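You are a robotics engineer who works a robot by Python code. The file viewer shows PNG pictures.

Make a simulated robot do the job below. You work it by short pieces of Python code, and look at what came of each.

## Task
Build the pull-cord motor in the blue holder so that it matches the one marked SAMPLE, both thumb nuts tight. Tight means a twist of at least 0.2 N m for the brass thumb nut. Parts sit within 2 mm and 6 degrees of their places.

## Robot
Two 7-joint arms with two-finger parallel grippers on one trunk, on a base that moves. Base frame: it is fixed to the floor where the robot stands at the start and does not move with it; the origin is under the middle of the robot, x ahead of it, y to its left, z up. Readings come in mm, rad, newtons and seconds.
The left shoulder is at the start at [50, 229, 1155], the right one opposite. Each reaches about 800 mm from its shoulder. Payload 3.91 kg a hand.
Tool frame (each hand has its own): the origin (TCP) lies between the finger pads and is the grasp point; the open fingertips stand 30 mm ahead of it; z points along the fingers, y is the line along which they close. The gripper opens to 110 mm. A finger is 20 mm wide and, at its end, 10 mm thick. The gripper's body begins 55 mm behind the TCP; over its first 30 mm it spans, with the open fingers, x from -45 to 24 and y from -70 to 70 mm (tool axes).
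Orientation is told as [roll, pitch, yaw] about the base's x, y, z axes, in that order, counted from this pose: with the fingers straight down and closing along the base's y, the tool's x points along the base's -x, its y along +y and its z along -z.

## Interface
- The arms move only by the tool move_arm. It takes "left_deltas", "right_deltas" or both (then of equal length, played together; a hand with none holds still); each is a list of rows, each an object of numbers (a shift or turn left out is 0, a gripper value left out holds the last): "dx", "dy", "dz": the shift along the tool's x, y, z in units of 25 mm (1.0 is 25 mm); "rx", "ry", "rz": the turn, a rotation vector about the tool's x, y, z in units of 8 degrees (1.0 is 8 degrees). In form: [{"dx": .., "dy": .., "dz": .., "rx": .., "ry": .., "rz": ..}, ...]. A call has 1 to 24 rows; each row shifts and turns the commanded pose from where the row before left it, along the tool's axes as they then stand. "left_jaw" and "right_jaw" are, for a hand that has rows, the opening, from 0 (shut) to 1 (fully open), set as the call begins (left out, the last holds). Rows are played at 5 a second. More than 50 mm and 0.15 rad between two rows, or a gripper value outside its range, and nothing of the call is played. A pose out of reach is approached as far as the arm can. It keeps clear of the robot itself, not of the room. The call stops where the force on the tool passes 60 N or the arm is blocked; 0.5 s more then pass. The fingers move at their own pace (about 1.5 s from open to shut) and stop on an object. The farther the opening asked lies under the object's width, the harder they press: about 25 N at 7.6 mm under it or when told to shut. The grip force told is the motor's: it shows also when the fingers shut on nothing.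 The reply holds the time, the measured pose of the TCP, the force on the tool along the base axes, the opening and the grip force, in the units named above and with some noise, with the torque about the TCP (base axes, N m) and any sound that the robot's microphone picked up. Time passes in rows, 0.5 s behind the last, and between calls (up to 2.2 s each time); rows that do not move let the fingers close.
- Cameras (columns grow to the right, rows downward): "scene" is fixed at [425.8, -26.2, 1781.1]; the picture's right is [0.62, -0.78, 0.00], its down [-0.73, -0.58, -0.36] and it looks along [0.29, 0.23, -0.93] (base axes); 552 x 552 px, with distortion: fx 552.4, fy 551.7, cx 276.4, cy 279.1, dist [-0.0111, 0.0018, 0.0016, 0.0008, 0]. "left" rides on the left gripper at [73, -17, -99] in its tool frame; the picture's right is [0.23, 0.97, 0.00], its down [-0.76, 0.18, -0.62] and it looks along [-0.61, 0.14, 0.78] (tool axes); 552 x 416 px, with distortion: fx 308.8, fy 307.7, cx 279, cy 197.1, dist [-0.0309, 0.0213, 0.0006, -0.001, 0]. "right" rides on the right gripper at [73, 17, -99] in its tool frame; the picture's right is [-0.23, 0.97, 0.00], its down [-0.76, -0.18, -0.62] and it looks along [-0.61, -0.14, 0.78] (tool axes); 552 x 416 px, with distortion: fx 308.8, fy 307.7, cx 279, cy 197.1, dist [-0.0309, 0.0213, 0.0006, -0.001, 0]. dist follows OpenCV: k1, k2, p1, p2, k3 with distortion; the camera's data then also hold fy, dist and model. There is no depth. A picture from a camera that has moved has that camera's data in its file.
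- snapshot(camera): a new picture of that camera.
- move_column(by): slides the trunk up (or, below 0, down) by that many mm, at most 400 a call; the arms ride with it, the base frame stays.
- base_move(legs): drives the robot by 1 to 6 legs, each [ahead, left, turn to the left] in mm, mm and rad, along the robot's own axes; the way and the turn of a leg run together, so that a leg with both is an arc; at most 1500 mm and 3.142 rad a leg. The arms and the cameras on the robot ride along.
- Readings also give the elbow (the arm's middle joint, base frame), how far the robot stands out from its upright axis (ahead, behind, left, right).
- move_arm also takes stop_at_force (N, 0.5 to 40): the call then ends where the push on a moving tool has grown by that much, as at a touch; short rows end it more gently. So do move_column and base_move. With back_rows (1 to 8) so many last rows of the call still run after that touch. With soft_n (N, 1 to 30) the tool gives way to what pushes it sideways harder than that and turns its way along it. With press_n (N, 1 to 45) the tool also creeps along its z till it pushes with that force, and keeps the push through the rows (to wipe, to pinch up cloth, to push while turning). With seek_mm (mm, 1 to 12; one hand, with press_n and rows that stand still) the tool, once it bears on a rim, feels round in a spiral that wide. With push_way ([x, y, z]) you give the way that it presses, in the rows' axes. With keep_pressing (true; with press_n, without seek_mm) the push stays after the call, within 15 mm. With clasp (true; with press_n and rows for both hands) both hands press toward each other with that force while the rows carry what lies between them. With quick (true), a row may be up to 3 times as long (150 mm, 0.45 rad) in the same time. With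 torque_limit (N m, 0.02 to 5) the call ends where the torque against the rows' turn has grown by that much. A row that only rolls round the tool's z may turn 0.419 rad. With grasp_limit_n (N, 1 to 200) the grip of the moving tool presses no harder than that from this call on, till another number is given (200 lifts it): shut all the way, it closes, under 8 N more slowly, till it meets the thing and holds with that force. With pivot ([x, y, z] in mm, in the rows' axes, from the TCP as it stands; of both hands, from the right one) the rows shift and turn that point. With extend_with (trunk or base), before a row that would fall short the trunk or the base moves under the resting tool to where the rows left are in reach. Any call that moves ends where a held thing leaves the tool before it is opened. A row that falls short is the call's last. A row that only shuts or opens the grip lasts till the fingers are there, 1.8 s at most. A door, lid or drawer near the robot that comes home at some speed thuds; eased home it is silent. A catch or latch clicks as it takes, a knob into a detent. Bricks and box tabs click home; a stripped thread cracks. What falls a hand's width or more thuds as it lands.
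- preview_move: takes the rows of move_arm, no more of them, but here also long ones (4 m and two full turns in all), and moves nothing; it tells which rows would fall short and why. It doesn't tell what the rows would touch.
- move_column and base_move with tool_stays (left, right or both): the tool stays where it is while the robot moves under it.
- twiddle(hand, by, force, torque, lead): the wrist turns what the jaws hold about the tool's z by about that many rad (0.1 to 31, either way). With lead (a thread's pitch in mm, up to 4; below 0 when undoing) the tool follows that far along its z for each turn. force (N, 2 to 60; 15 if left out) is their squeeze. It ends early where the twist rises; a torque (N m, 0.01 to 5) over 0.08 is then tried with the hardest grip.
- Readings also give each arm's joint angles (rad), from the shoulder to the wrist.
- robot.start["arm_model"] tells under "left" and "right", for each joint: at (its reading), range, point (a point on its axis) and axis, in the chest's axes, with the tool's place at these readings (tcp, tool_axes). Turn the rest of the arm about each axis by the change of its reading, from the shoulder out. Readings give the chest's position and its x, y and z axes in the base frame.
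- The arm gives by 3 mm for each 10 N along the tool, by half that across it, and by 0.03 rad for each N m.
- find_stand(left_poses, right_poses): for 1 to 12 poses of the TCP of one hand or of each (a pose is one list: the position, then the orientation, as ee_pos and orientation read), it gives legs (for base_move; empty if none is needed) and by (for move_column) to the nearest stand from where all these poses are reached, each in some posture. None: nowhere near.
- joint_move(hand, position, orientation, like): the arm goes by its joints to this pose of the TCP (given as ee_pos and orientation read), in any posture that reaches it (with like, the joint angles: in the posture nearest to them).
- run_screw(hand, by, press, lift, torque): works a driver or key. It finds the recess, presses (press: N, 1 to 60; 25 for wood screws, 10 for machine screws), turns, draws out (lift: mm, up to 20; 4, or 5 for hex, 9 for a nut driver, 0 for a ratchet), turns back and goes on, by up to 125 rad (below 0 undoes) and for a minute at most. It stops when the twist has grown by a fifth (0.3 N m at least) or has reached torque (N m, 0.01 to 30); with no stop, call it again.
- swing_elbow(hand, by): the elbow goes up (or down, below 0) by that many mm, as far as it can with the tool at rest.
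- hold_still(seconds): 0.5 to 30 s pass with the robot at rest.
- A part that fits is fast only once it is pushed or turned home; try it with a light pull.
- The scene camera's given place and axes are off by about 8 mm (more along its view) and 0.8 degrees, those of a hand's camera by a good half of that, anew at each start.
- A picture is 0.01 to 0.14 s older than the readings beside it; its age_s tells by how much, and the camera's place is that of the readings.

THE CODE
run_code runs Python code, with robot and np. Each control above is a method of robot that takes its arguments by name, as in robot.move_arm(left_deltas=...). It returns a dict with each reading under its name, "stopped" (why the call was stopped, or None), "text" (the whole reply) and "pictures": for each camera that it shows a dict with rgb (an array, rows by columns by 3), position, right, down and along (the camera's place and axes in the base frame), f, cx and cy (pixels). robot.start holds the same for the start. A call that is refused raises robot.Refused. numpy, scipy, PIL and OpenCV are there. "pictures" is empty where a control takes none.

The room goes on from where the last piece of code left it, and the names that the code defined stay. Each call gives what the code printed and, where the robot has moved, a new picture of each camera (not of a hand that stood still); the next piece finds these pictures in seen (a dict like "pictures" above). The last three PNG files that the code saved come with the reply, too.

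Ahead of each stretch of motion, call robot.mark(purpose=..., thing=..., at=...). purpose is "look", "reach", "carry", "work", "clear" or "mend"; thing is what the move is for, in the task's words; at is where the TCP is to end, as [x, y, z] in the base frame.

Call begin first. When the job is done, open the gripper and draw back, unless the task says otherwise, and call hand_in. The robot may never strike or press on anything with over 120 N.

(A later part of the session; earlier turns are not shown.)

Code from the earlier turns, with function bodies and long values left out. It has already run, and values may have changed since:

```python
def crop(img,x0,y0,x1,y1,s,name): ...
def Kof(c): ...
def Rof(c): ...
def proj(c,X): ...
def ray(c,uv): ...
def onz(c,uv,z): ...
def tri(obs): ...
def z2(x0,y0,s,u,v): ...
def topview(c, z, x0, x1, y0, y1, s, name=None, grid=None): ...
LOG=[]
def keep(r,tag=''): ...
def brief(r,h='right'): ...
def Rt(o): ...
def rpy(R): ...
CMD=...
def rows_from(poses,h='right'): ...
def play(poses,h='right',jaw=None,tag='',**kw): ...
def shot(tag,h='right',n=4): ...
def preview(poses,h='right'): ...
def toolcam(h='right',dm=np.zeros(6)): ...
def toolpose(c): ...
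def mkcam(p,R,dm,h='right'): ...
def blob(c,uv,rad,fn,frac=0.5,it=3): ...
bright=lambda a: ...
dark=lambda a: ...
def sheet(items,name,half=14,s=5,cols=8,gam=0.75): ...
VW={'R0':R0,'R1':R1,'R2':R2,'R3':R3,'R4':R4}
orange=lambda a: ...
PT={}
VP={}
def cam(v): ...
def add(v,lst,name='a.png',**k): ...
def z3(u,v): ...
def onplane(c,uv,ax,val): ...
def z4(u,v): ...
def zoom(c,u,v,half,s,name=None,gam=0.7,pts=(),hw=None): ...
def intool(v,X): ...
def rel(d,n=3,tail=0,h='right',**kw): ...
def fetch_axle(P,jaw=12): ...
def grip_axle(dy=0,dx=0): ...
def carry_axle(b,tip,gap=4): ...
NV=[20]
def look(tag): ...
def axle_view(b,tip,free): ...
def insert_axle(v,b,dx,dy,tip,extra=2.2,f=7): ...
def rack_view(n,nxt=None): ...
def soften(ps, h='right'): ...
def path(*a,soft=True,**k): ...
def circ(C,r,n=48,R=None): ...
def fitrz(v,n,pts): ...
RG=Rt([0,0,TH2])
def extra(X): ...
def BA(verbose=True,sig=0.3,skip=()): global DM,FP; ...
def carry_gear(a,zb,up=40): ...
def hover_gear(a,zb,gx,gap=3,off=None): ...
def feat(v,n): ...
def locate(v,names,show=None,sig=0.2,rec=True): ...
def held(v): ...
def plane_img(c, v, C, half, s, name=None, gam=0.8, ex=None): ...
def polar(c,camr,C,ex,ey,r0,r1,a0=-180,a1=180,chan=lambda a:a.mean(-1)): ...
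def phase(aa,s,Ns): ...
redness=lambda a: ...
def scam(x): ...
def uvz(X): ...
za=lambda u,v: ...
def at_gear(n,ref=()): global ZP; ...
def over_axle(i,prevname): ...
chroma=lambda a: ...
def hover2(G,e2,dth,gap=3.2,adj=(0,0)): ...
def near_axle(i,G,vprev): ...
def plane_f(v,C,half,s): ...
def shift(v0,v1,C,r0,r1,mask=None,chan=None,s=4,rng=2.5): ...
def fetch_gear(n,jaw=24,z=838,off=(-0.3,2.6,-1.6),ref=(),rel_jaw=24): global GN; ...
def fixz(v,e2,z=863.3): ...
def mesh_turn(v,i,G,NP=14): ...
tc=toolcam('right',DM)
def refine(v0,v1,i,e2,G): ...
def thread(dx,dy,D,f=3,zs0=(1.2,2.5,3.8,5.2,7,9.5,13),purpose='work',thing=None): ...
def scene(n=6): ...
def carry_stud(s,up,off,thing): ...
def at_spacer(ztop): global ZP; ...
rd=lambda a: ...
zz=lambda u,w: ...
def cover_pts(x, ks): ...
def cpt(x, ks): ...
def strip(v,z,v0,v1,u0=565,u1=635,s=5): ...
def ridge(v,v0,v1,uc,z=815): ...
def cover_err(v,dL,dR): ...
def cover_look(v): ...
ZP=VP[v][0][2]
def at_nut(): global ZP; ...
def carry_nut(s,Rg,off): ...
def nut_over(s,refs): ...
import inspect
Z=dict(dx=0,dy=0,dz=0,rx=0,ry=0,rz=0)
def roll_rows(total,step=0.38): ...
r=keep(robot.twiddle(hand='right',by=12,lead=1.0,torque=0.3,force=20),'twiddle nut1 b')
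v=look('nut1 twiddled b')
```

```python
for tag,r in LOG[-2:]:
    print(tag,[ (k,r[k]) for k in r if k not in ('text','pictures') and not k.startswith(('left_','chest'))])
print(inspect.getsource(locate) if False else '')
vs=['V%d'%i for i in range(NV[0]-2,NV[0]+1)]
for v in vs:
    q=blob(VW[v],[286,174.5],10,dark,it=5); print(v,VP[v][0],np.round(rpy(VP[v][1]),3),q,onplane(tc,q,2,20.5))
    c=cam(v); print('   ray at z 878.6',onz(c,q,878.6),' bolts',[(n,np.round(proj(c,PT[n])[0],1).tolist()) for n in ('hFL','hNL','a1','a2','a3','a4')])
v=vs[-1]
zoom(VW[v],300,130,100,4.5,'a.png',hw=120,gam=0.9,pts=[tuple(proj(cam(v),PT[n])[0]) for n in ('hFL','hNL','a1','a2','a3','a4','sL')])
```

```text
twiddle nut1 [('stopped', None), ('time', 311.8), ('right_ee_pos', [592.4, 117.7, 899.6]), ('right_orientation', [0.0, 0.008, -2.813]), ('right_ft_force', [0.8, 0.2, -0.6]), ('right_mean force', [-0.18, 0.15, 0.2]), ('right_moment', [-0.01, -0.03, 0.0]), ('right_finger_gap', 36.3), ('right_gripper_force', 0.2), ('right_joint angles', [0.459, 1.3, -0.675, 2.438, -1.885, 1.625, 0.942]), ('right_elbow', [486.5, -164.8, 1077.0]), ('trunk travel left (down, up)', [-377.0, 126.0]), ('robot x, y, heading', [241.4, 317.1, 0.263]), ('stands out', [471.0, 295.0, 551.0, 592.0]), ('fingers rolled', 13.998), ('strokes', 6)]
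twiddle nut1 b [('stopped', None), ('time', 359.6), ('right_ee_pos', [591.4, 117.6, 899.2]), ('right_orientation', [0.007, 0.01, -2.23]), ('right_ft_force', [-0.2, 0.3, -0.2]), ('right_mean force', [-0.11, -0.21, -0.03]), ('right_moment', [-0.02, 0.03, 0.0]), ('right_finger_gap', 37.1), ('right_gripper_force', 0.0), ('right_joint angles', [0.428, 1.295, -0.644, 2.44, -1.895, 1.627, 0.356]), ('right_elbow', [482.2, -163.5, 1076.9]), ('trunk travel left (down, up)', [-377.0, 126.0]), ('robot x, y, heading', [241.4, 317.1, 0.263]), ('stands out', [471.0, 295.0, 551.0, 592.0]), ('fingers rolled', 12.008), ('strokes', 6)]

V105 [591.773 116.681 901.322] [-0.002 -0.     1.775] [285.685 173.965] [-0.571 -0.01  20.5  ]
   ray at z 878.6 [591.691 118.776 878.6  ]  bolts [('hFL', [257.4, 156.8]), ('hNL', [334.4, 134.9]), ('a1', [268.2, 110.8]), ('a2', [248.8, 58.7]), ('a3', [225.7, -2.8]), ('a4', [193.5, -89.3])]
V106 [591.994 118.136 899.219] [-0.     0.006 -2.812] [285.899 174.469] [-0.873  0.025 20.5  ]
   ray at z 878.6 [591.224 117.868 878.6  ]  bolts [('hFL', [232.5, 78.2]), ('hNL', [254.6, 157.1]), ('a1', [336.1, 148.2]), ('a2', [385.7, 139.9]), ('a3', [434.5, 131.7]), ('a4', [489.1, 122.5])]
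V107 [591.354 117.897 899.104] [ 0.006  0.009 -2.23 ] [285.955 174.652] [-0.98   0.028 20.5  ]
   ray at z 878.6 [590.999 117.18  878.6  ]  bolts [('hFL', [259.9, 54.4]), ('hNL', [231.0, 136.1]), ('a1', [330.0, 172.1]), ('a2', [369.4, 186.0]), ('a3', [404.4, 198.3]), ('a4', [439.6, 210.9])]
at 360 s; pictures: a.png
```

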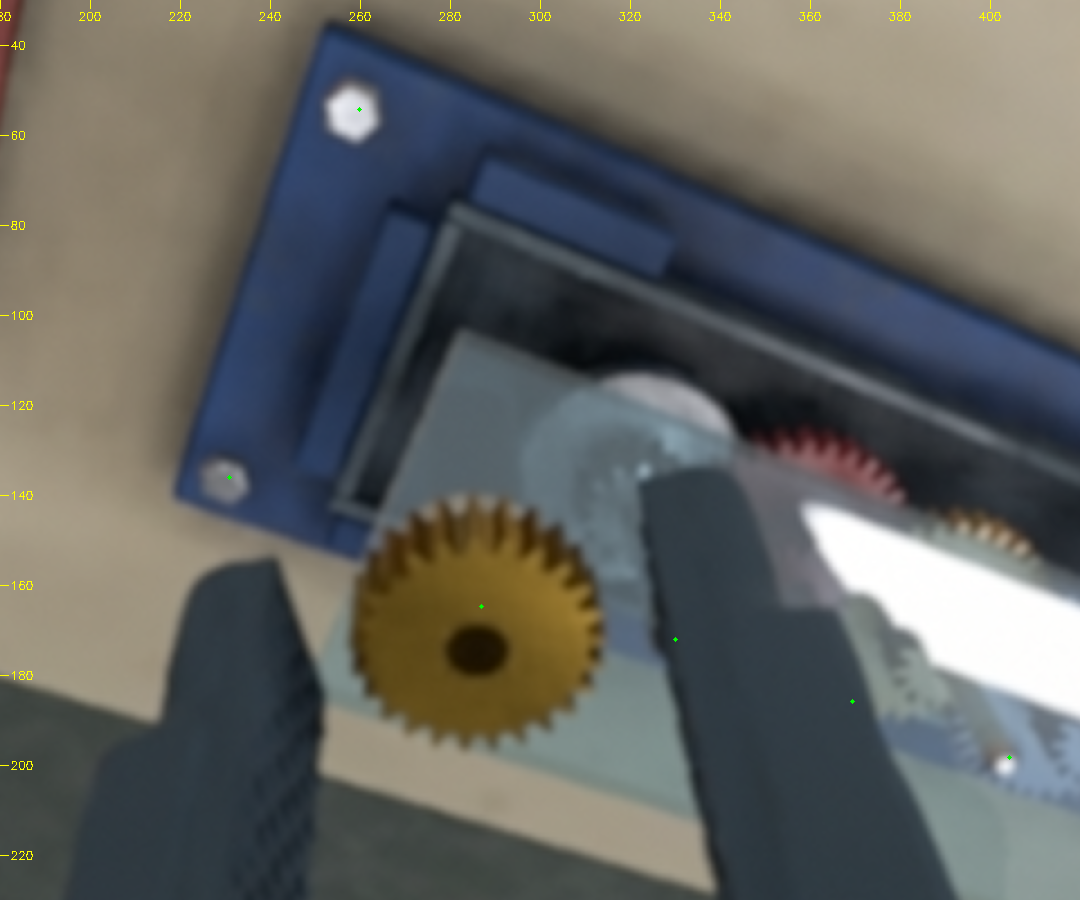

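```python
robot.mark(purpose='work',thing='thumb nut',at=[591.5,117.7,899.1])
r=keep(robot.move_arm(right_deltas=[Z],right_jaw=0),'grip nut1 test'); brief(r)
r=keep(robot.move_arm(right_deltas=roll_rows(0.36,0.0301),torque_limit=0.28),'test nut1')
brief(r); print([l for l in r['text'].split('\n') if not l.startswith(('left_','chest','stands','robot x','trunk'))])
```

```text
t 360.4 stopped: None | pos [591.4, 117.6, 899.3] ori [0.007, 0.01, -2.23] F [-1.2, -0.6, -0.3] M [-0.03, -0.03, 0.03] gap 23.1 gf 25.1
t 363.9 stopped: stopped in row 8 (right hand): the torque grew by the amount asked; the commanded pose is now the measured one | pos [591.6, 117.7, 899.2] ori [0.005, 0.015, -2.446] F [0.1, 0.0, -0.3] M [0.04, 0.04, -0.05] gap 22.5 gf 25.3
['time: 363.9', 'right_ee_pos: [591.6, 117.7, 899.2]', 'right_orientation: [0.005, 0.015, -2.446]', 'right_ft_force: [0.1, 0.0, -0.3]', 'right_moment: [0.04, 0.04, -0.05]', 'right_finger_gap: 22.5', 'right_gripper_force: 25.3', 'right_joint angles: [0.414, 1.292, -0.628, 2.44, -1.899, 1.63, 0.567]', 'right_elbow: [483.1, -166.3, 1077.2]', "right joints allow a turn about the tool's z of: [2.618, -3.491]", 'stopped in row 8 (right hand): the torque grew by the amount asked; the commanded pose is now the measured one']
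at 364 s; pictures: scene, right
```

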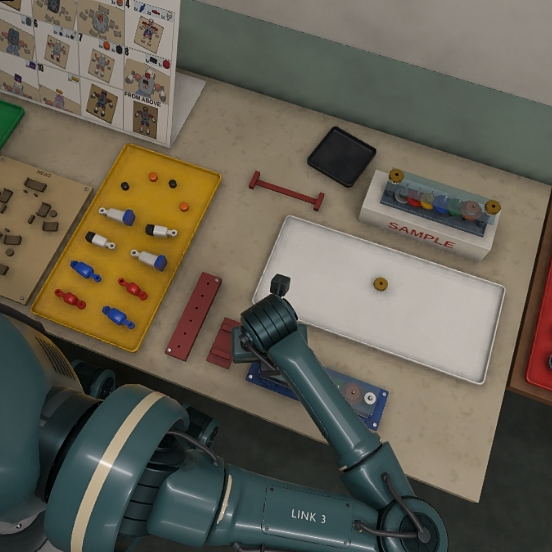

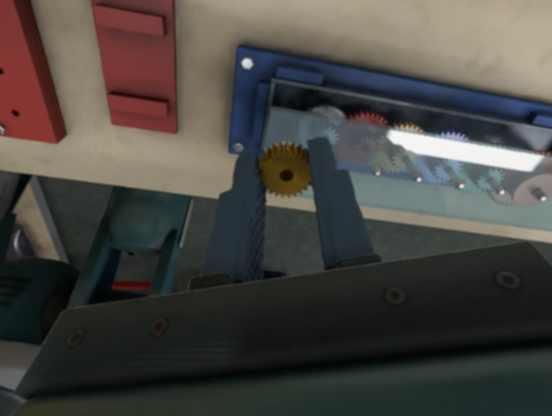

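```python
r=LOG[-1][1]
CMD['right']=[np.array(r['right_ee_pos'],float),Rt(r['right_orientation'])]
p,R=CMD['right']
robot.mark(purpose='clear',thing='thumb nut',at=[float(p[0]),float(p[1]),940.0])
n2=PT['nut2']; tg=np.array([n2[0]-0.8,n2[1]-0.4,881.5])
ps=path([[p[0],p[1],948],[tg[0]-60,tg[1]+15,948],[tg[0],tg[1],915],tg],RG,blend=40,vmax=34,rot_span=(0.12,0.85),wmax=0.148)
print(len(ps)); 
for q,Q in ps: print(np.round(q,1),np.round(rpy(Q),3))
preview(ps)
```

```text
16
[591.6 117.7 908.3] [ 0.005  0.015 -2.446]
[592.5 117.4 930.2] [ 0.005  0.015 -2.446]
[613.3 111.7 946.4] [ 0.005  0.014 -2.352]
[640.7 104.2 948. ] [ 0.005  0.012 -2.215]
[668.2  96.6 948. ] [ 0.005  0.01  -2.078]
[695.7  89.  948. ] [ 0.005  0.008 -1.941]
[723.2  81.4 948. ] [ 0.004  0.006 -1.804]
[750.7  73.8 947.9] [ 0.004  0.004 -1.666]
[778.   66.4 944.5] [ 0.003  0.003 -1.529]
[804.2  59.6 935.8] [ 0.001  0.001 -1.392]
[828.1  53.6 921.6] [ 0.     0.    -1.276]
[842.4  50.  902.4] [ 0.     0.    -1.276]
[842.9  49.9 887.2] [ 0.     0.    -1.276]
[842.9  49.9 883.5] [ 0.     0.    -1.276]
[842.9  49.9 882. ] [ 0.     0.    -1.276]
[842.9  49.9 881.5] [ 0.     0.    -1.276]
every row is in reach
at 364 s; pictures: scene
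```

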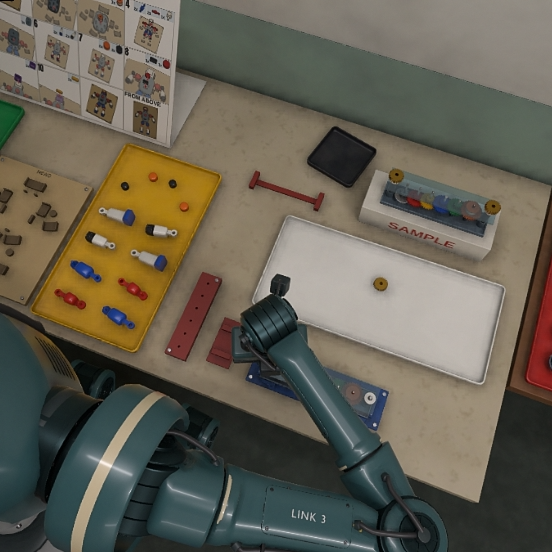

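```python
r=keep(robot.move_arm(right_deltas=[Z],right_jaw=37/110),'open nut1'); brief(r)
if r['right_finger_gap']>30:
    robot.mark(purpose='reach',thing='thumb nut',at=[float(n2[0]),float(n2[1]),836.2])
    r=play(ps,tag='to nut2')
    v=look('over nut2'); VP[v]=toolpose(VW[v]); print(VP[v][0],rpy(VP[v][1]))
    zt=VP[v][0][2]-815.7
    q=blob(VW[v],proj(tc,[0,0,zt])[0],8,dark,it=5); g=onplane(tc,q,2,zt); print('nut in tool',g, 'world',onz(cam(v),q,815.7))
    zoom(VW[v],q[0],q[1],45,10,'b.png',hw=50,gam=0.9,pts=[tuple(q)]+[(*k,(255,0,255)) for k in proj(tc,circ(g,13,24))])
```

```text
t 364.5 stopped: None | pos [591.6, 117.8, 899.2] ori [0.004, 0.013, -2.437] F [0.3, 0.6, -0.1] M [-0.02, -0.02, -0.04] gap 36.6 gf 0.1
t 368.0 stopped: None | pos [844.5, 52.4, 880.4] ori [0.001, 0.004, -1.268] F [0.2, 0.0, -0.2] M [0.01, 0.02, 0.0] gap 36.6 gf 0.0
   cmd [842.912  49.916 881.5  ] [0.0, 0.0, -1.2764] meas-cmd [ 1.588  2.484 -1.1  ] q [0.902, 0.916, -0.785, 1.342, -1.998, 1.686, -1.365]
    ["right joints allow a turn about the tool's z of: [4.538, -1.571]"]
[844.132  52.269 880.284] [ 0.001  0.003 -1.267]
nut in tool [-1.335 -0.636 64.584] world [843.901  51.005 815.7  ]
at 368 s; pictures: scene, right, b.png
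```

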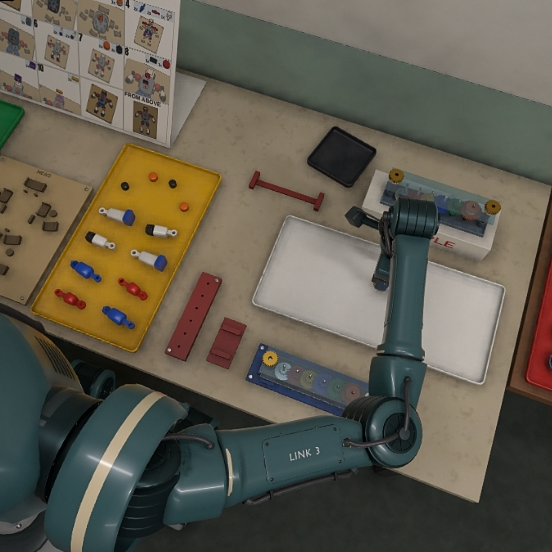

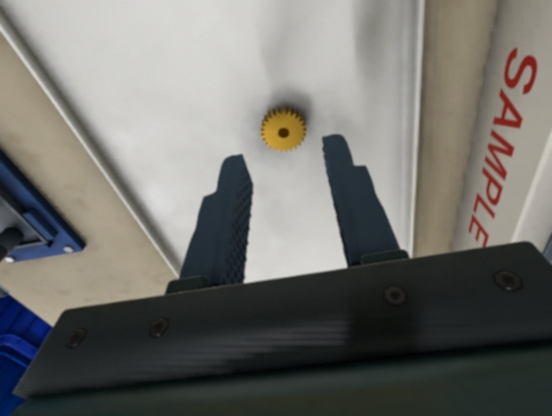

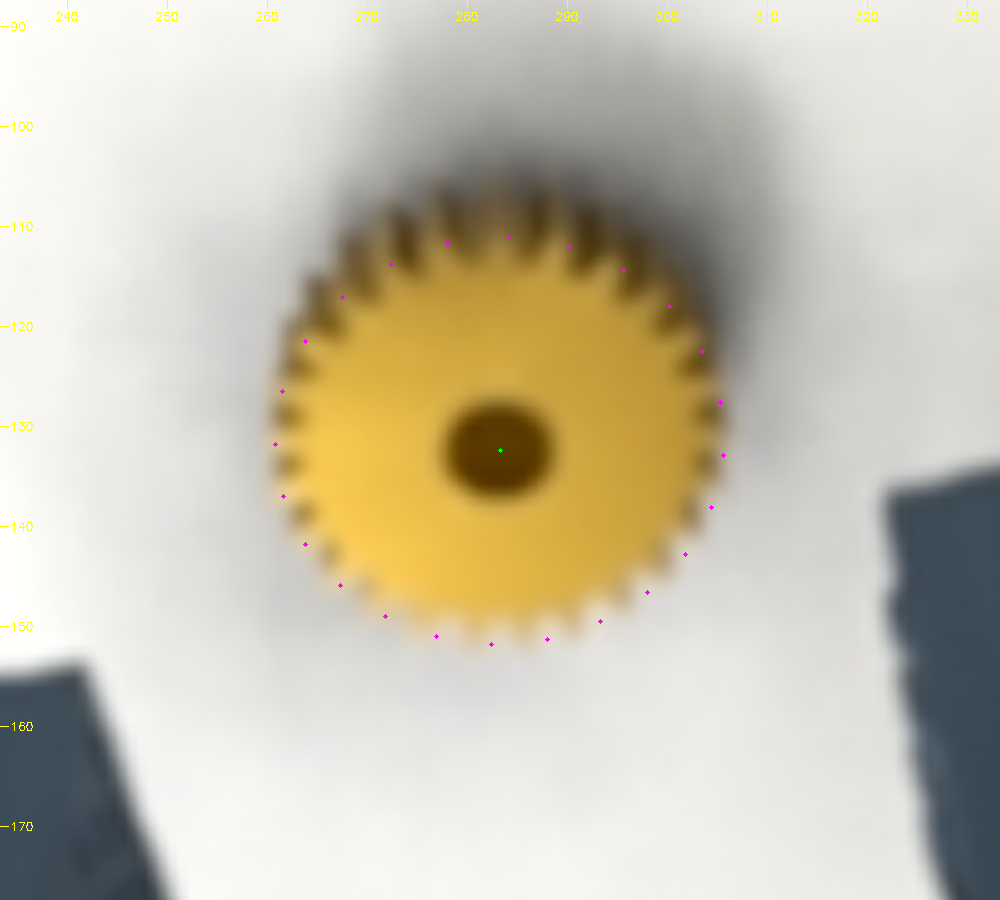

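```python
p,R=CMD['right']; d=R@np.array([g[0],g[1],0]); dz=-(VP[v][0][2]-836.2)
tg=p+d+[0,0,dz]
ps=[(p+d*a+np.array([0,0,dz*b]),R) for a,b in ((0.6,0.25),(1,0.6),(1,0.85),(1,0.97),(1,1))]
r=play(ps,tag='down nut2',stop_at_force=None) if False else play(ps,tag='down nut2')
v,g=at_nut()
```

```text
t 369.4 stopped: None | pos [844.5, 51.1, 837.8] ori [0.001, 0.004, -1.268] F [1.2, 0.4, 0.7] M [-0.01, 0.02, -0.01] gap 36.6 gf 0.0
   cmd [842.691  48.454 837.416] [0.0, 0.0, -1.2764] meas-cmd [1.809 2.646 0.384] q [0.845, 0.892, -0.812, 1.286, -2.023, 1.588, -1.388]
    ["right joints allow a turn about the tool's z of: [4.712, -1.571]"]
ZP 836.9813768381001 nut in tool [-0.857 -0.437 21.281]
at 369 s; pictures: scene, right, b.png
```

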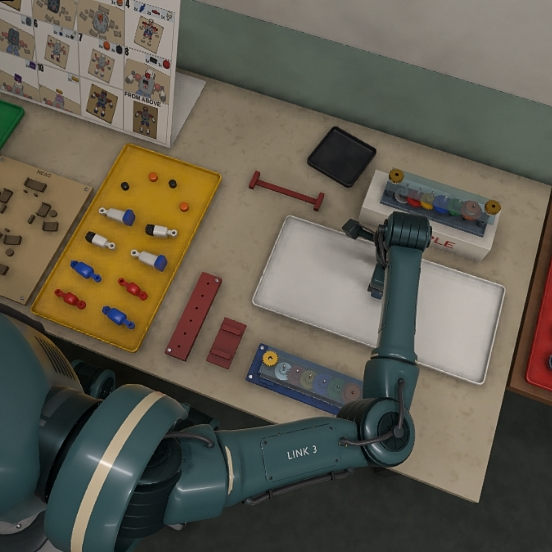

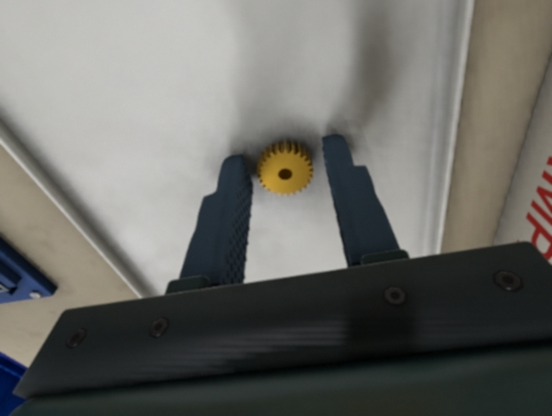

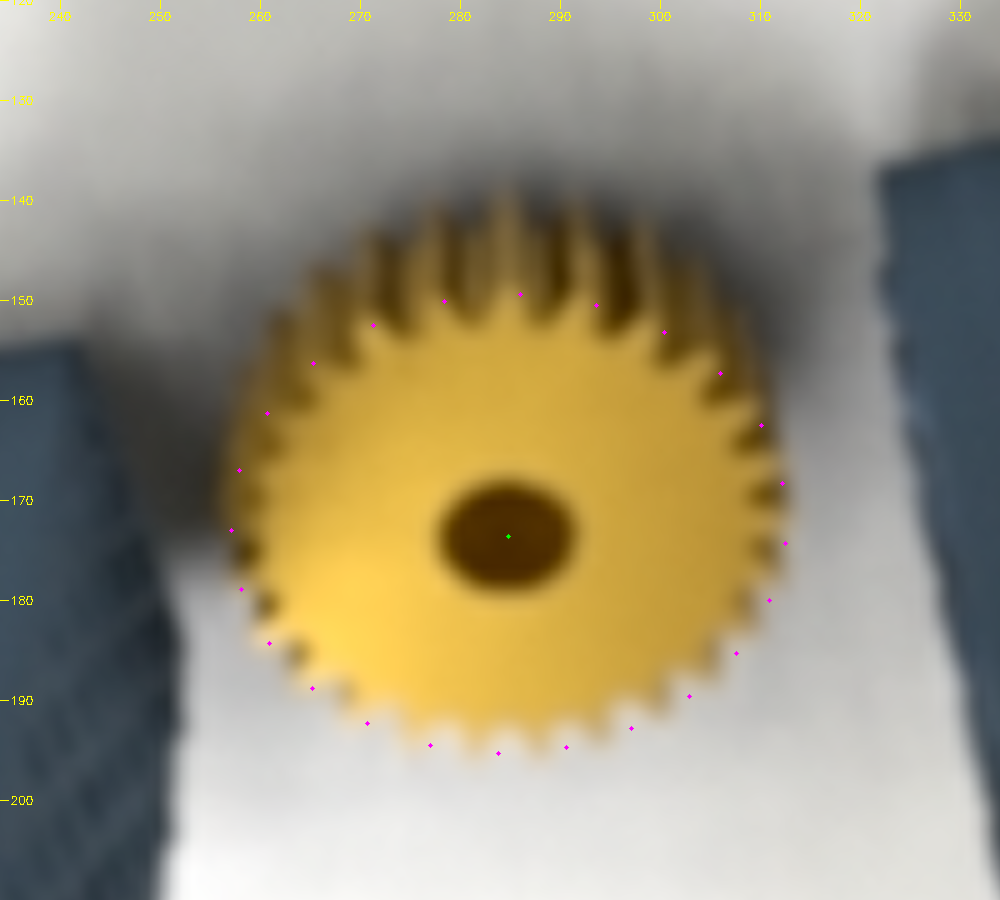

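```python
r=keep(robot.move_arm(right_deltas=[Z],right_jaw=0),'grip nut2'); brief(r)
v=look('nut2 gripped'); VP[v]=toolpose(VW[v]); zt=ZP-815.7
q=blob(VW[v],proj(tc,[0,0,zt])[0],10,dark,it=5); G=onplane(tc,q,2,zt); print('nut in tool',G,q)
ZB=ZP-802.0; print('ZB',ZB)
if 21<r['right_finger_gap']<26:
    r=carry_nut('sR',RG,[1.5,1.8,-0.5])
    v,g,e=nut_over('sR',['hNR','a6','a5'] if False else ['hNR','hFR'])
```

```text
t 370.2 stopped: None | pos [844.5, 50.9, 837.9] ori [0.001, 0.004, -1.268] F [-0.9, -0.3, 0.7] M [-0.01, 0.02, 0.01] gap 22.5 gf 24.8
nut in tool [-0.614  0.088 21.281] [285.875 173.058]
ZB 34.98137683810012
14
every row is in reach
t 373.3 stopped: None | pos [643.1, -53.6, 938.9] ori [0.001, 0.004, -1.268] F [0.0, 1.0, -0.5] M [0.01, -0.04, 0.01] gap 22.4 gf 25.2
   cmd [641.518 -53.619 939.681] [0.0, 0.0, -1.2764] meas-cmd [ 1.582  0.019 -0.781] q [0.52, 1.911, -0.831, 2.119, -1.45, 1.18, -1.3]
    ["right joints allow a turn about the tool's z of: [4.887, -1.571]"]
V111 pose [642.243 -53.183 938.798] [    0.009     3.99  -1266.558] d [-0.783 -0.194 -0.854] act-cmd [ 0.725  0.436 -0.883] res {'hNR': 1.11, 'hFR': 3.71}
nut in tool [-0.687  0.152 21.281] stud [ 0.799  1.147 67.68 ]
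at 373 s; pictures: scene, right, a.png, b.png
```

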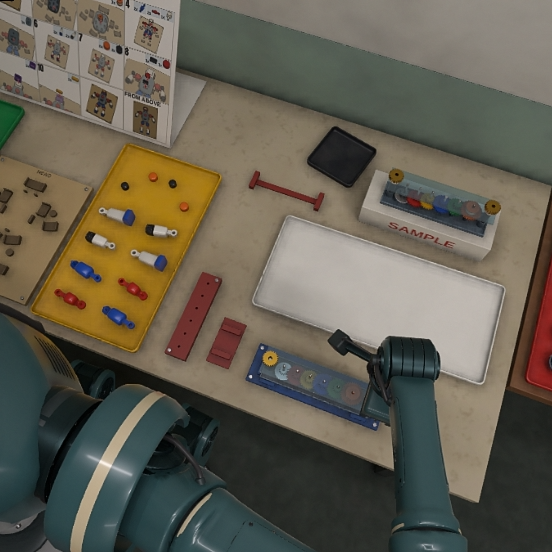

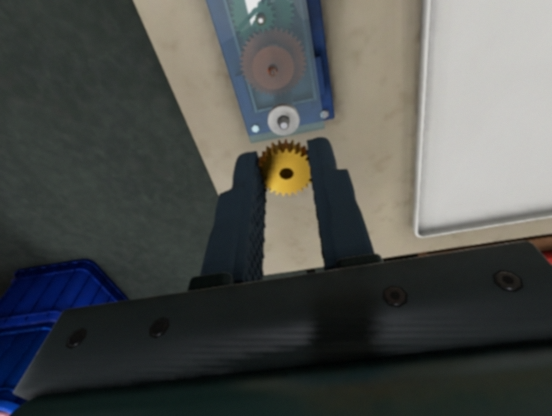

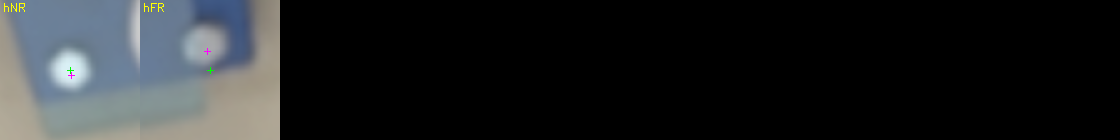

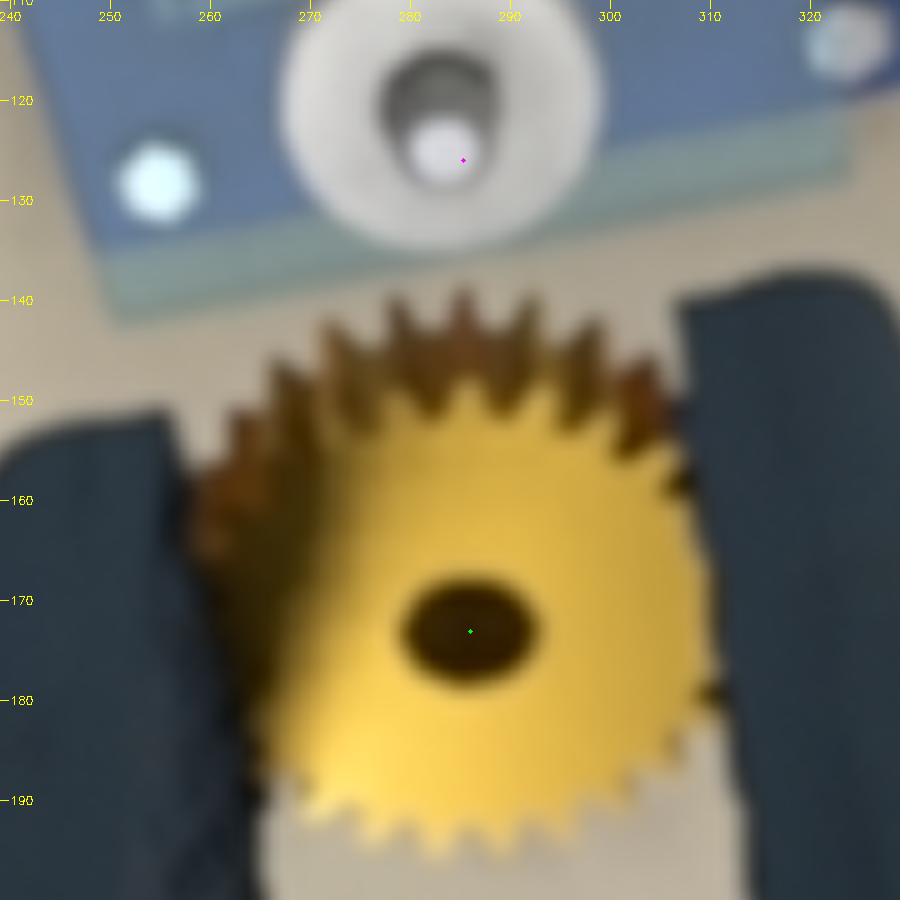

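```python
c=VW[v]
qs=blob(c,[283.4,125.2],3.5,lambda im: im.mean(-1) if im.ndim==3 else im,it=5) if False else None
g32=c['f32'].mean(-1)
def cen(u,w,rad,thr=0.5,sign=1):
    for _ in range(4):
        yy,xx=np.mgrid[int(w-rad-2):int(w+rad+3),int(u-rad-2):int(u+rad+3)]
        a=sign*g32[yy,xx]; m=(xx-u)**2+(yy-w)**2<=rad**2
        lo,hi=np.percentile(a[m],10),np.percentile(a[m],95); wt=np.clip((a-lo)/(hi-lo)-thr+0.15,0,0.3)*m
        u,w=(wt*xx).sum()/wt.sum(),(wt*yy).sum()/wt.sum()
    return np.array([u,w])
qs=cen(283.4,125.2,5,0.65); qn=cen(255,128.3,6); qf=cen(323.8,114.2,5.5)
print(qs,qn,qf)
VP[v]=toolpose(VW[v]); P0,R0=VP[v]; print(P0,rpy(R0))
for nm,qq in (('sR',qs),('hNR',qn),('hFR',qf)):
    X=onz(cam(v),qq,PT[nm][2]); print(nm,X,X-PT[nm])
e=onplane(tc,qs,2,P0[2]-871.2); print('stud in tool',e)
q=blob(VW[v],proj(tc,[0,0,21.3])[0],10,dark,it=5); print('nut',onplane(tc,q,2,21.3))
```

```text
[283.462 125.538] [254.879 128.48 ] [323.438 114.281]
[643.025 -52.99  939.653] [ 0.     0.004 -1.267]
Traceback (most recent call last):
  File "code140", line 15, in <module>
    X=onz(cam(v),qq,PT[nm][2]); print(nm,X,X-PT[nm])
          ~~~^^^
  File "code15", line 3, in cam
    def cam(v): return mkcam(*(VP[v] if v in VP else toolpose(VW[v])),DM)
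                       ~~~~~^^^^^^^^^^^^^^^^^^^^^^^^^^^^^^^^^^^^^^^^^^^^^
  File "code12", line 16, in mkcam
    t_=toolcam(h,dm); o=dict(t_); o['position']=p+R@t_['position']
  File "code11", line 3, in toolcam
    return dict(position=MP[h]+dm[:3],**dict(zip(('right','down','along'),MR[h]@Rot.from_rotvec(dm[3:]).as_matrix().T)),f=308.8,fy=307.7,cx=279.,cy=197.1,dist=R0['dist'])
                                                                                                                                                               ~~^^^^^^^^
IndexError: only integers, slices (`:`), ellipsis (`...`), numpy.newaxis (`None`) and integer or boolean arrays are valid indices
at 373 s; pictures: none, as the robot has not moved
```

```python
R0=robot.start['pictures']['right']; print(R0['dist'])
pp,RR=VP[v]
for nm,qq in (('sR',qs),('hNR',qn),('hFR',qf)):
    X=onz(cam(v),qq,PT[nm][2]); print(nm,X,X-PT[nm])
e=onplane(tc,qs,2,pp[2]-871.2); print('stud in tool',e)
e2=onplane(tc,qs,2,67.7); print('stud in tool',e2)
q=blob(VW[v],proj(tc,[0,0,21.3])[0],10,dark,it=5); print('nut',onplane(tc,q,2,21.3))
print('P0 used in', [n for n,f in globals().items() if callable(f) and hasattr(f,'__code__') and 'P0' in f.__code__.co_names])
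```

```text
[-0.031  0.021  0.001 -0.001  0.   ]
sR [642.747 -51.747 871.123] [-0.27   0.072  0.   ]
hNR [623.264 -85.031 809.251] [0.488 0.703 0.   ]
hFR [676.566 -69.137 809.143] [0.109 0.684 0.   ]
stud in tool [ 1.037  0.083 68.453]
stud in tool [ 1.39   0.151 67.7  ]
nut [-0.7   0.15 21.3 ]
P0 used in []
at 373 s; pictures: none, as the robot has not moved
```

```python
S=onz(cam(v),qs,871.15); nb=pp+RR@np.array([-0.65,0.1,33.0]); d=S-nb; d[2]=0; print(S,nb,d)
p,R=CMD['right']; dz=910.5-939.3
ps=[(p+d*a+np.array([0,0,dz*b]),R) for a,b in ((0.7,0.35),(1,0.75),(1,0.95),(1,1))]
r=play(ps,tag='hover nut2')
v=look('hover nut2'); VP[v]=toolpose(VW[v]); print(VP[v][0],rpy(VP[v][1]))
zoom(VW[v],284,130,70,6,'b.png',hw=75,gam=0.9,pts=[tuple(proj(cam(v),PT[n])[0]) for n in ('hNR','hFR','a6','a5','sR')])
```

```text
[642.746 -51.734 871.15 ] [643.29  -53.451 906.65 ] [-0.544  1.717  0.   ]
t 374.5 stopped: None | pos [641.5, -51.3, 910.4] ori [-0.001, 0.004, -1.268] F [-0.6, 0.6, -0.7] M [0.0, -0.01, 0.01] gap 22.4 gf 25.0
   cmd [640.973 -51.903 910.881] [0.0, 0.0, -1.2764] meas-cmd [ 0.527  0.603 -0.481] q [0.48, 1.866, -0.873, 2.11, -1.522, 1.119, -1.271]
    ["right joints allow a turn about the tool's z of: [4.189, -1.745]"]
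[640.948 -51.071 910.072] [-0.001  0.004 -1.268]
at 375 s; pictures: scene, right, b.png
```

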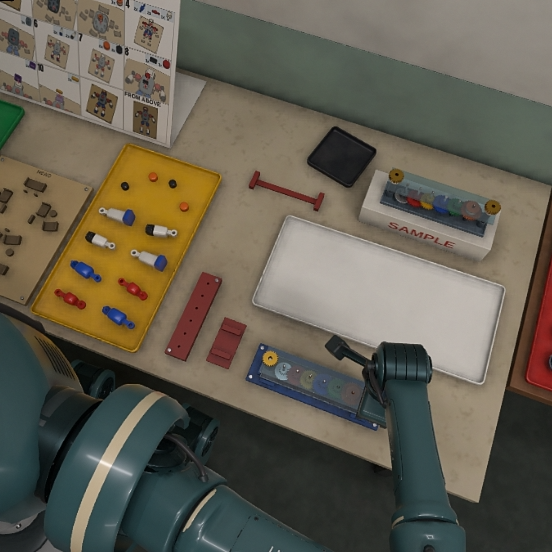

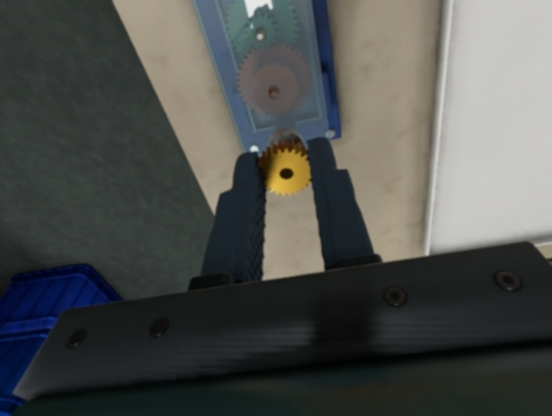

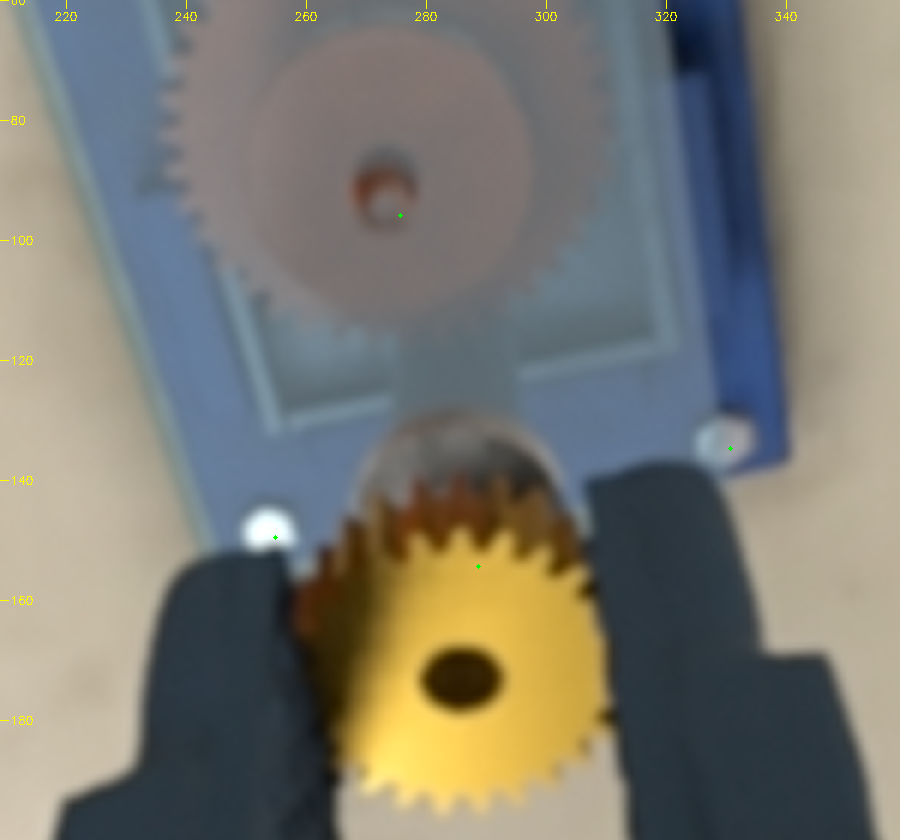

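```python
v1=v; v0='V111'
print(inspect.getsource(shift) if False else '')
def cenv(vv,u,w,rad,thr=0.5,sign=1):
    global g32
    g32=VW[vv]['f32'].mean(-1); return cen(u,w,rad,thr,sign)
res=[]
for nm,rad in (('hNR',5.5),('hFR',5.5),('a5',4),('a6',3)):
    a=proj(cam(v0),PT[nm])[0]; b=proj(cam(v1),PT[nm])[0]+[-1.3,-1.2]
    qa=cenv(v0,*a,rad); qb=cenv(v1,*b,rad*1.1)
    Xa=onz(cam(v0),qa,PT[nm][2]); Xb=onz(cam(v1),qb,PT[nm][2]); print(nm,qa,qb,Xb-Xa)
for nm,r0,r1 in (('a6',0,9),('a5',0,6),('hFR',0,6)):
    try: print(nm,shift(v0,v1,PT[nm],r0,r1))
    except Exception as ex: print(ex)
pp,RR=VP[v1]; print('nut bottom',pp+RR@np.array([-0.65,0.1,33.0]),'stud',S)
```

```text
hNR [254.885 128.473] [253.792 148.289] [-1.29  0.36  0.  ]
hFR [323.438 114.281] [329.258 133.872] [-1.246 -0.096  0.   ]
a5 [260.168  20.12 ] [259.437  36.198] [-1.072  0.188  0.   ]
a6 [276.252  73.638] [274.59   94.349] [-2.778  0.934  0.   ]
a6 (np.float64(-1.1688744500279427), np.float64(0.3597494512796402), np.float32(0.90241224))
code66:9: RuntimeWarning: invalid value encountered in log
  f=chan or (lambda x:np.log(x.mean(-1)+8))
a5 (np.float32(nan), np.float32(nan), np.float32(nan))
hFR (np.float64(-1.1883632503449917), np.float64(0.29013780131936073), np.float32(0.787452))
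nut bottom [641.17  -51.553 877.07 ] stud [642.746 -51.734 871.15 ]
at 375 s; pictures: none, as the robot has not moved
```

```python
robot.mark(purpose='work',thing='thumb nut',at=[642.5,-51.6,900.0])
p,R=CMD['right']; d=np.array([0.5,0.05,0]); dz=903.0-910.2
ps=[(p+d*a+np.array([0,0,dz*b]),R) for a,b in ((1,0.3),(1,0.55),(1,0.75),(1,0.9),(1,1))]
r=play(ps,tag='nut2 on stud',stop_at_force=4)
v=look('nut2 on stud'); VP[v]=toolpose(VW[v]); print(VP[v][0],rpy(VP[v][1]))
q=blob(VW[v],proj(tc,[0,0,21.3])[0],10,dark,it=5); print('nut',onplane(tc,q,2,21.3))
print(shift(v0,v,PT['a6'],0,9)); pp,RR=VP[v]; print('nut bottom',pp+RR@np.array([-0.65,0.1,33.0]),'stud',S)
zoom(VW[v],284,145,55,8,'b.png',hw=60,gam=0.9)
```

```text
t 376.1 stopped: stopped in row 5 (right hand): the force on the tool changed by as much as was asked; the commanded pose now lies on the row's line, as far along as the tool got | pos [642.6, -52.0, 905.0] ori [0.001, 0.004, -1.268] F [-0.3, 0.4, -0.2] M [0.02, -0.04, 0.05] gap 22.4 gf 24.7
   cmd [641.473 -51.853 903.681] [0.0, 0.0, -1.2764] meas-cmd [ 1.127 -0.147  1.319] q [0.471, 1.852, -0.88, 2.103, -1.539, 1.107, -1.264]
    ["right joints allow a turn about the tool's z of: [4.189, -1.745]", "stopped in row 5 (right hand): the force on the tool changed by as much as was asked; the commanded pose now lies on the row's line, as far along as the tool got"]
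[642.408 -51.184 904.603] [ 0.002  0.004 -1.266]
nut [-0.699  0.149 21.3  ]
(np.float64(-0.5071103028021753), np.float64(-0.5085445251315832), np.float32(0.83197415))
nut bottom [642.71  -51.643 871.601] stud [642.746 -51.734 871.15 ]
at 376 s; pictures: scene, right, b.png
```

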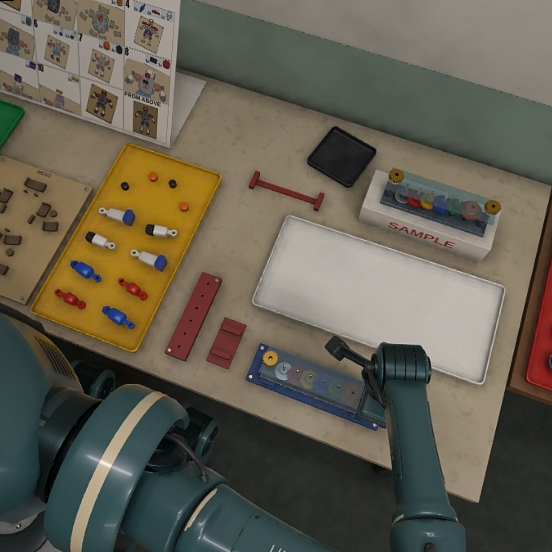

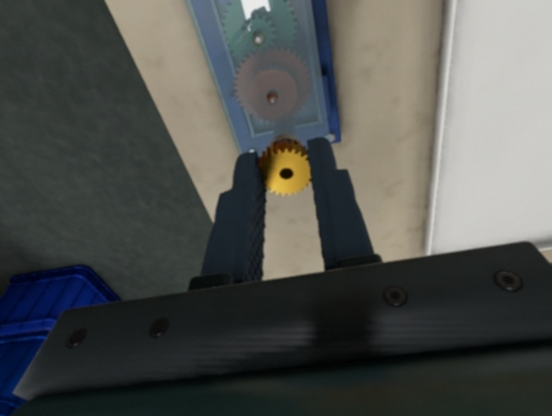

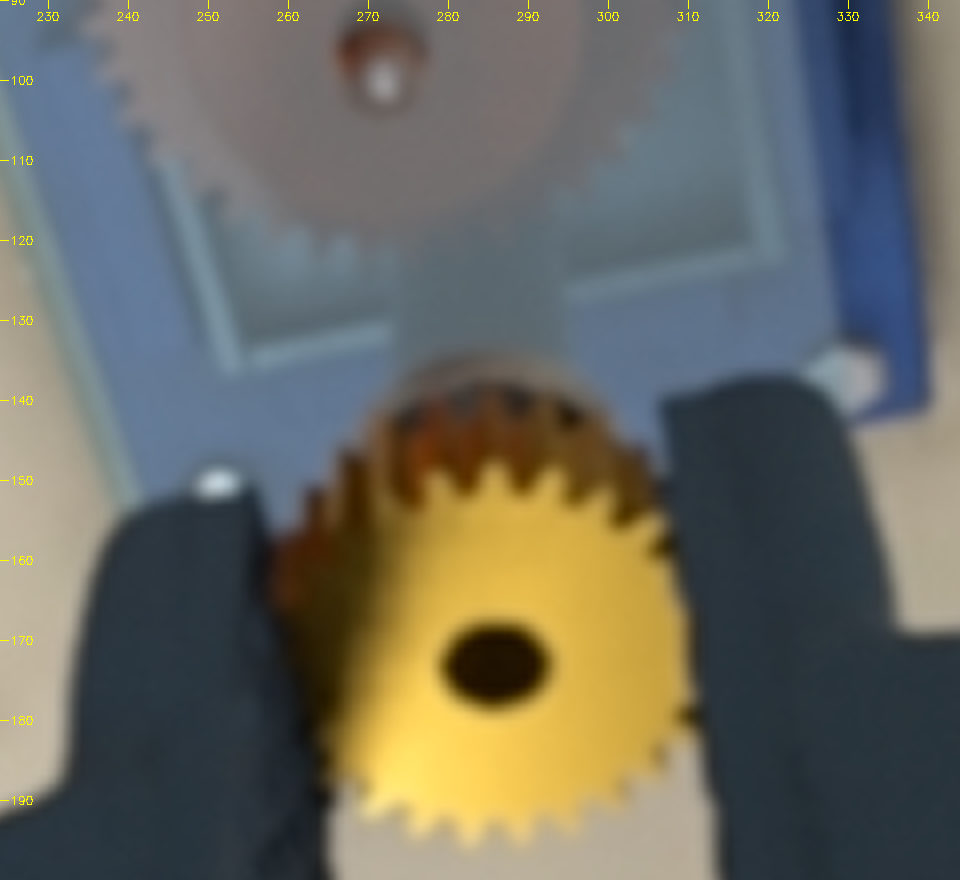

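```python
r=keep(robot.move_arm(right_deltas=[Z,Z]+roll_rows(4.05),press_n=5,torque_limit=0.15),'start nut2')
brief(r); print([l for l in r['text'].split('\n') if not l.startswith(('left_','chest','stands','robot x','trunk'))])
v=look('nut2 turned'); VP[v]=toolpose(VW[v]); print(VP[v][0])
q=blob(VW[v],proj(tc,[0,0,21.3])[0],10,dark,it=5); print('nut',q,onplane(tc,q,2,21.3))
zoom(VW[v],284,155,50,9,'b.png',hw=55,gam=0.9)
```

```text
t 379.3 stopped: None | pos [643.0, -52.1, 903.6] ori [0.002, 0.004, 0.964] F [-0.7, -1.4, 5.8] M [-0.03, 0.08, 0.03] gap 22.4 gf 24.8
['time: 379.3', 'right_ee_pos: [643.0, -52.1, 903.6]', 'right_orientation: [0.002, 0.004, 0.964]', 'right_ft_force: [-0.7, -1.4, 5.8]', 'right_moment: [-0.03, 0.08, 0.03]', 'right_finger_gap: 22.4', 'right_gripper_force: 24.8', 'right_joint angles: [0.389, 1.866, -0.819, 2.101, -1.527, 1.086, 2.791]', 'right_elbow: [413.6, -185.7, 1232.0]', "right joints allow a turn about the tool's z of: [0.175, -5.76]"]
[642.94  -52.287 903.623]
nut [285.868 173.252] [-0.733  0.059 21.3  ]
at 379 s; pictures: scene, right, b.png
```

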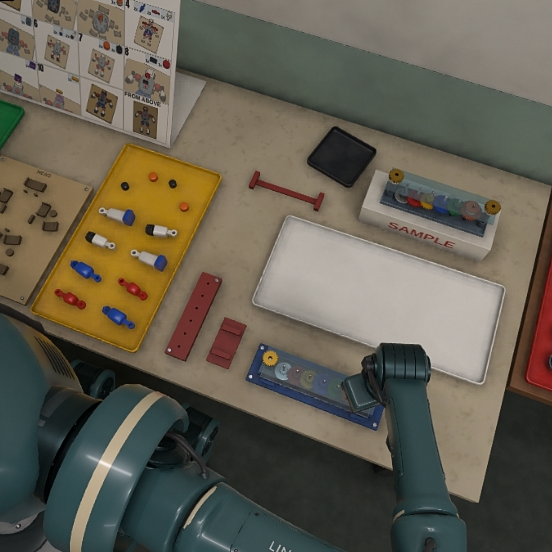

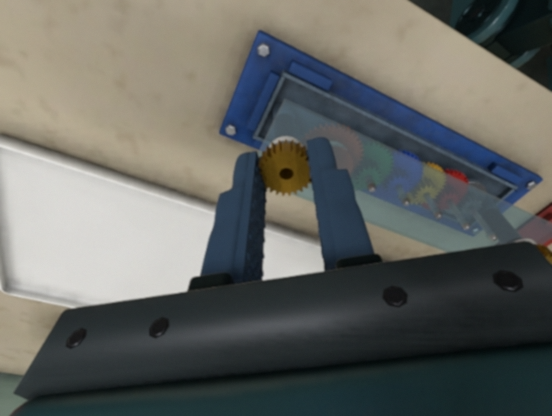

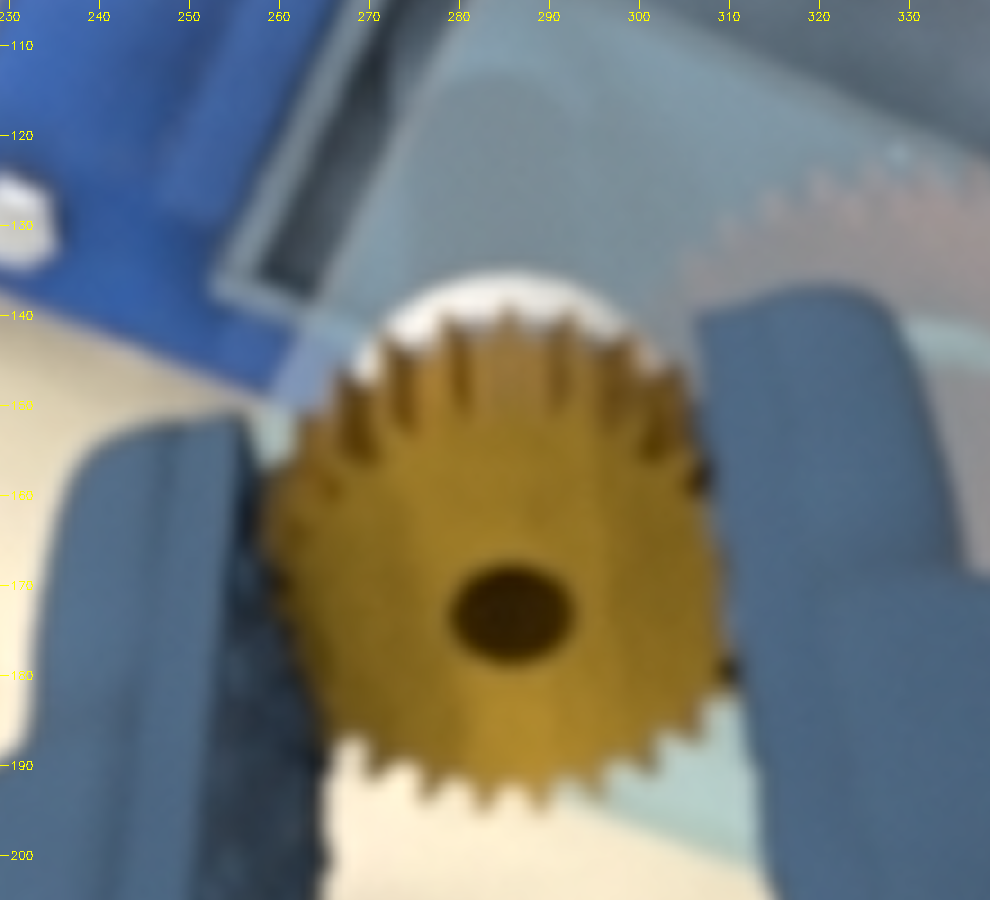

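```python
r=keep(robot.move_arm(right_deltas=[dict(Z,dz=-0.035)]*4+[Z,Z]),'pull nut2')
brief(r); print([l for l in r['text'].split('\n') if not l.startswith(('left_','chest','stands','robot x','trunk'))])
```

```text
t 380.6 stopped: None | pos [642.6, -52.4, 904.2] ori [0.0, 0.005, 0.965] F [-0.4, 1.3, -3.1] M [-0.1, -0.05, 0.0] gap 22.4 gf 25.6
['time: 380.6', 'right_ee_pos: [642.6, -52.4, 904.2]', 'right_orientation: [0.0, 0.005, 0.965]', 'right_ft_force: [-0.4, 1.3, -3.1]', 'right_mean force: [-0.54, 0.16, -2.87]', 'right_moment: [-0.1, -0.05, 0.0]', 'right_finger_gap: 22.4', 'right_gripper_force: 25.6', 'right_joint angles: [0.391, 1.871, -0.817, 2.107, -1.529, 1.087, 2.794]', 'right_elbow: [414.2, -191.7, 1235.1]', "right joints allow a turn about the tool's z of: [0.175, -5.76]"]
at 381 s; pictures: scene
```

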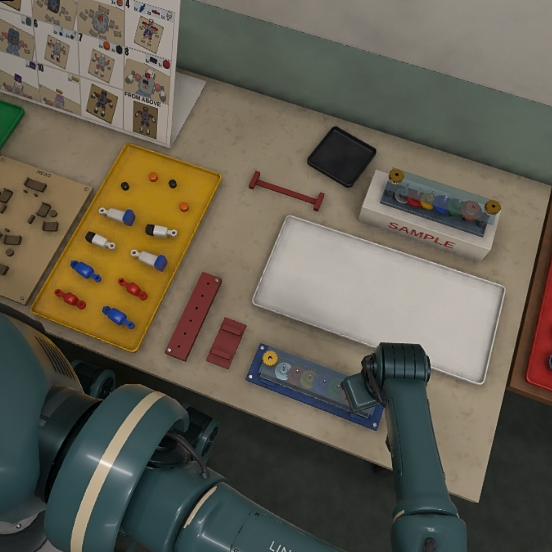

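```python
def allow(r):
    return r["right joints allow a turn about the tool's z of"] if "right joints allow a turn about the tool's z of" in r else None
def stroke(back=5.5,fwd=5.5,step=0.395,drop=0.0,tl=0.2):
    r=keep(robot.move_arm(right_deltas=[Z],right_jaw=36/110),'open'); 
    if r['right_finger_gap']<31: brief(r); raise RuntimeError('not open')
    rows=roll_rows(-back,0.4); rows=[dict(x,dz=drop/25/len(rows)) for x in rows]
    r=keep(robot.move_arm(right_deltas=rows),'back'); brief(r)
    if r['stopped']: return r
    r=keep(robot.move_arm(right_deltas=[Z],right_jaw=0),'shut'); brief(r)
    rows=roll_rows(fwd,step); rows=[dict(x,dz=fwd/(2*np.pi)/25/len(rows)) for x in rows]
    for i in range(0,len(rows),24):
        r=keep(robot.move_arm(right_deltas=rows[i:i+24],torque_limit=tl),'fwd'); brief(r)
        ex=[l for l in r['text'].split('\n') if not l.startswith(('time','left_','right_','chest','stands','robot x','trunk'))]; print('   ',ex,r['right_joint angles'])
        if r['stopped']: break
    return r
robot.mark(purpose='work',thing='thumb nut',at=[642.7,-52.2,901.5])
r=stroke(drop=1.6)
v=look('nut2 s2'); VP[v]=toolpose(VW[v]); print(VP[v][0])
q=blob(VW[v],proj(tc,[0,0,21.3])[0],10,dark,it=5); print('nut',q,onplane(tc,q,2,21.3))
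zoom(VW[v],284,155,50,9,'b.png',hw=55,gam=0.9)
```

```text
t 384.5 stopped: None | pos [642.8, -52.5, 904.0] ori [0.002, 0.001, 0.183] F [-0.8, -0.1, 0.1] M [0.0, 0.0, 0.04] gap 36.6 gf 0.1
t 385.3 stopped: None | pos [642.8, -52.4, 903.9] ori [0.002, 0.001, 0.183] F [0.7, 0.9, -0.2] M [-0.05, 0.01, 0.01] gap 23.2 gf 25.2
t 388.7 stopped: None | pos [641.8, -52.3, 903.6] ori [0.001, 0.002, 0.962] F [0.6, -0.8, 3.2] M [0.01, 0.0, 0.03] gap 23.2 gf 24.4
    ["right joints allow a turn about the tool's z of: [0.175, -5.76]"] [0.384, 1.873, -0.812, 2.103, -1.522, 1.082, 2.791]
[642.548 -52.606 902.906]
nut [285.599 171.37 ] [ 0.333  0.168 21.3  ]
at 389 s; pictures: scene, b.png
```

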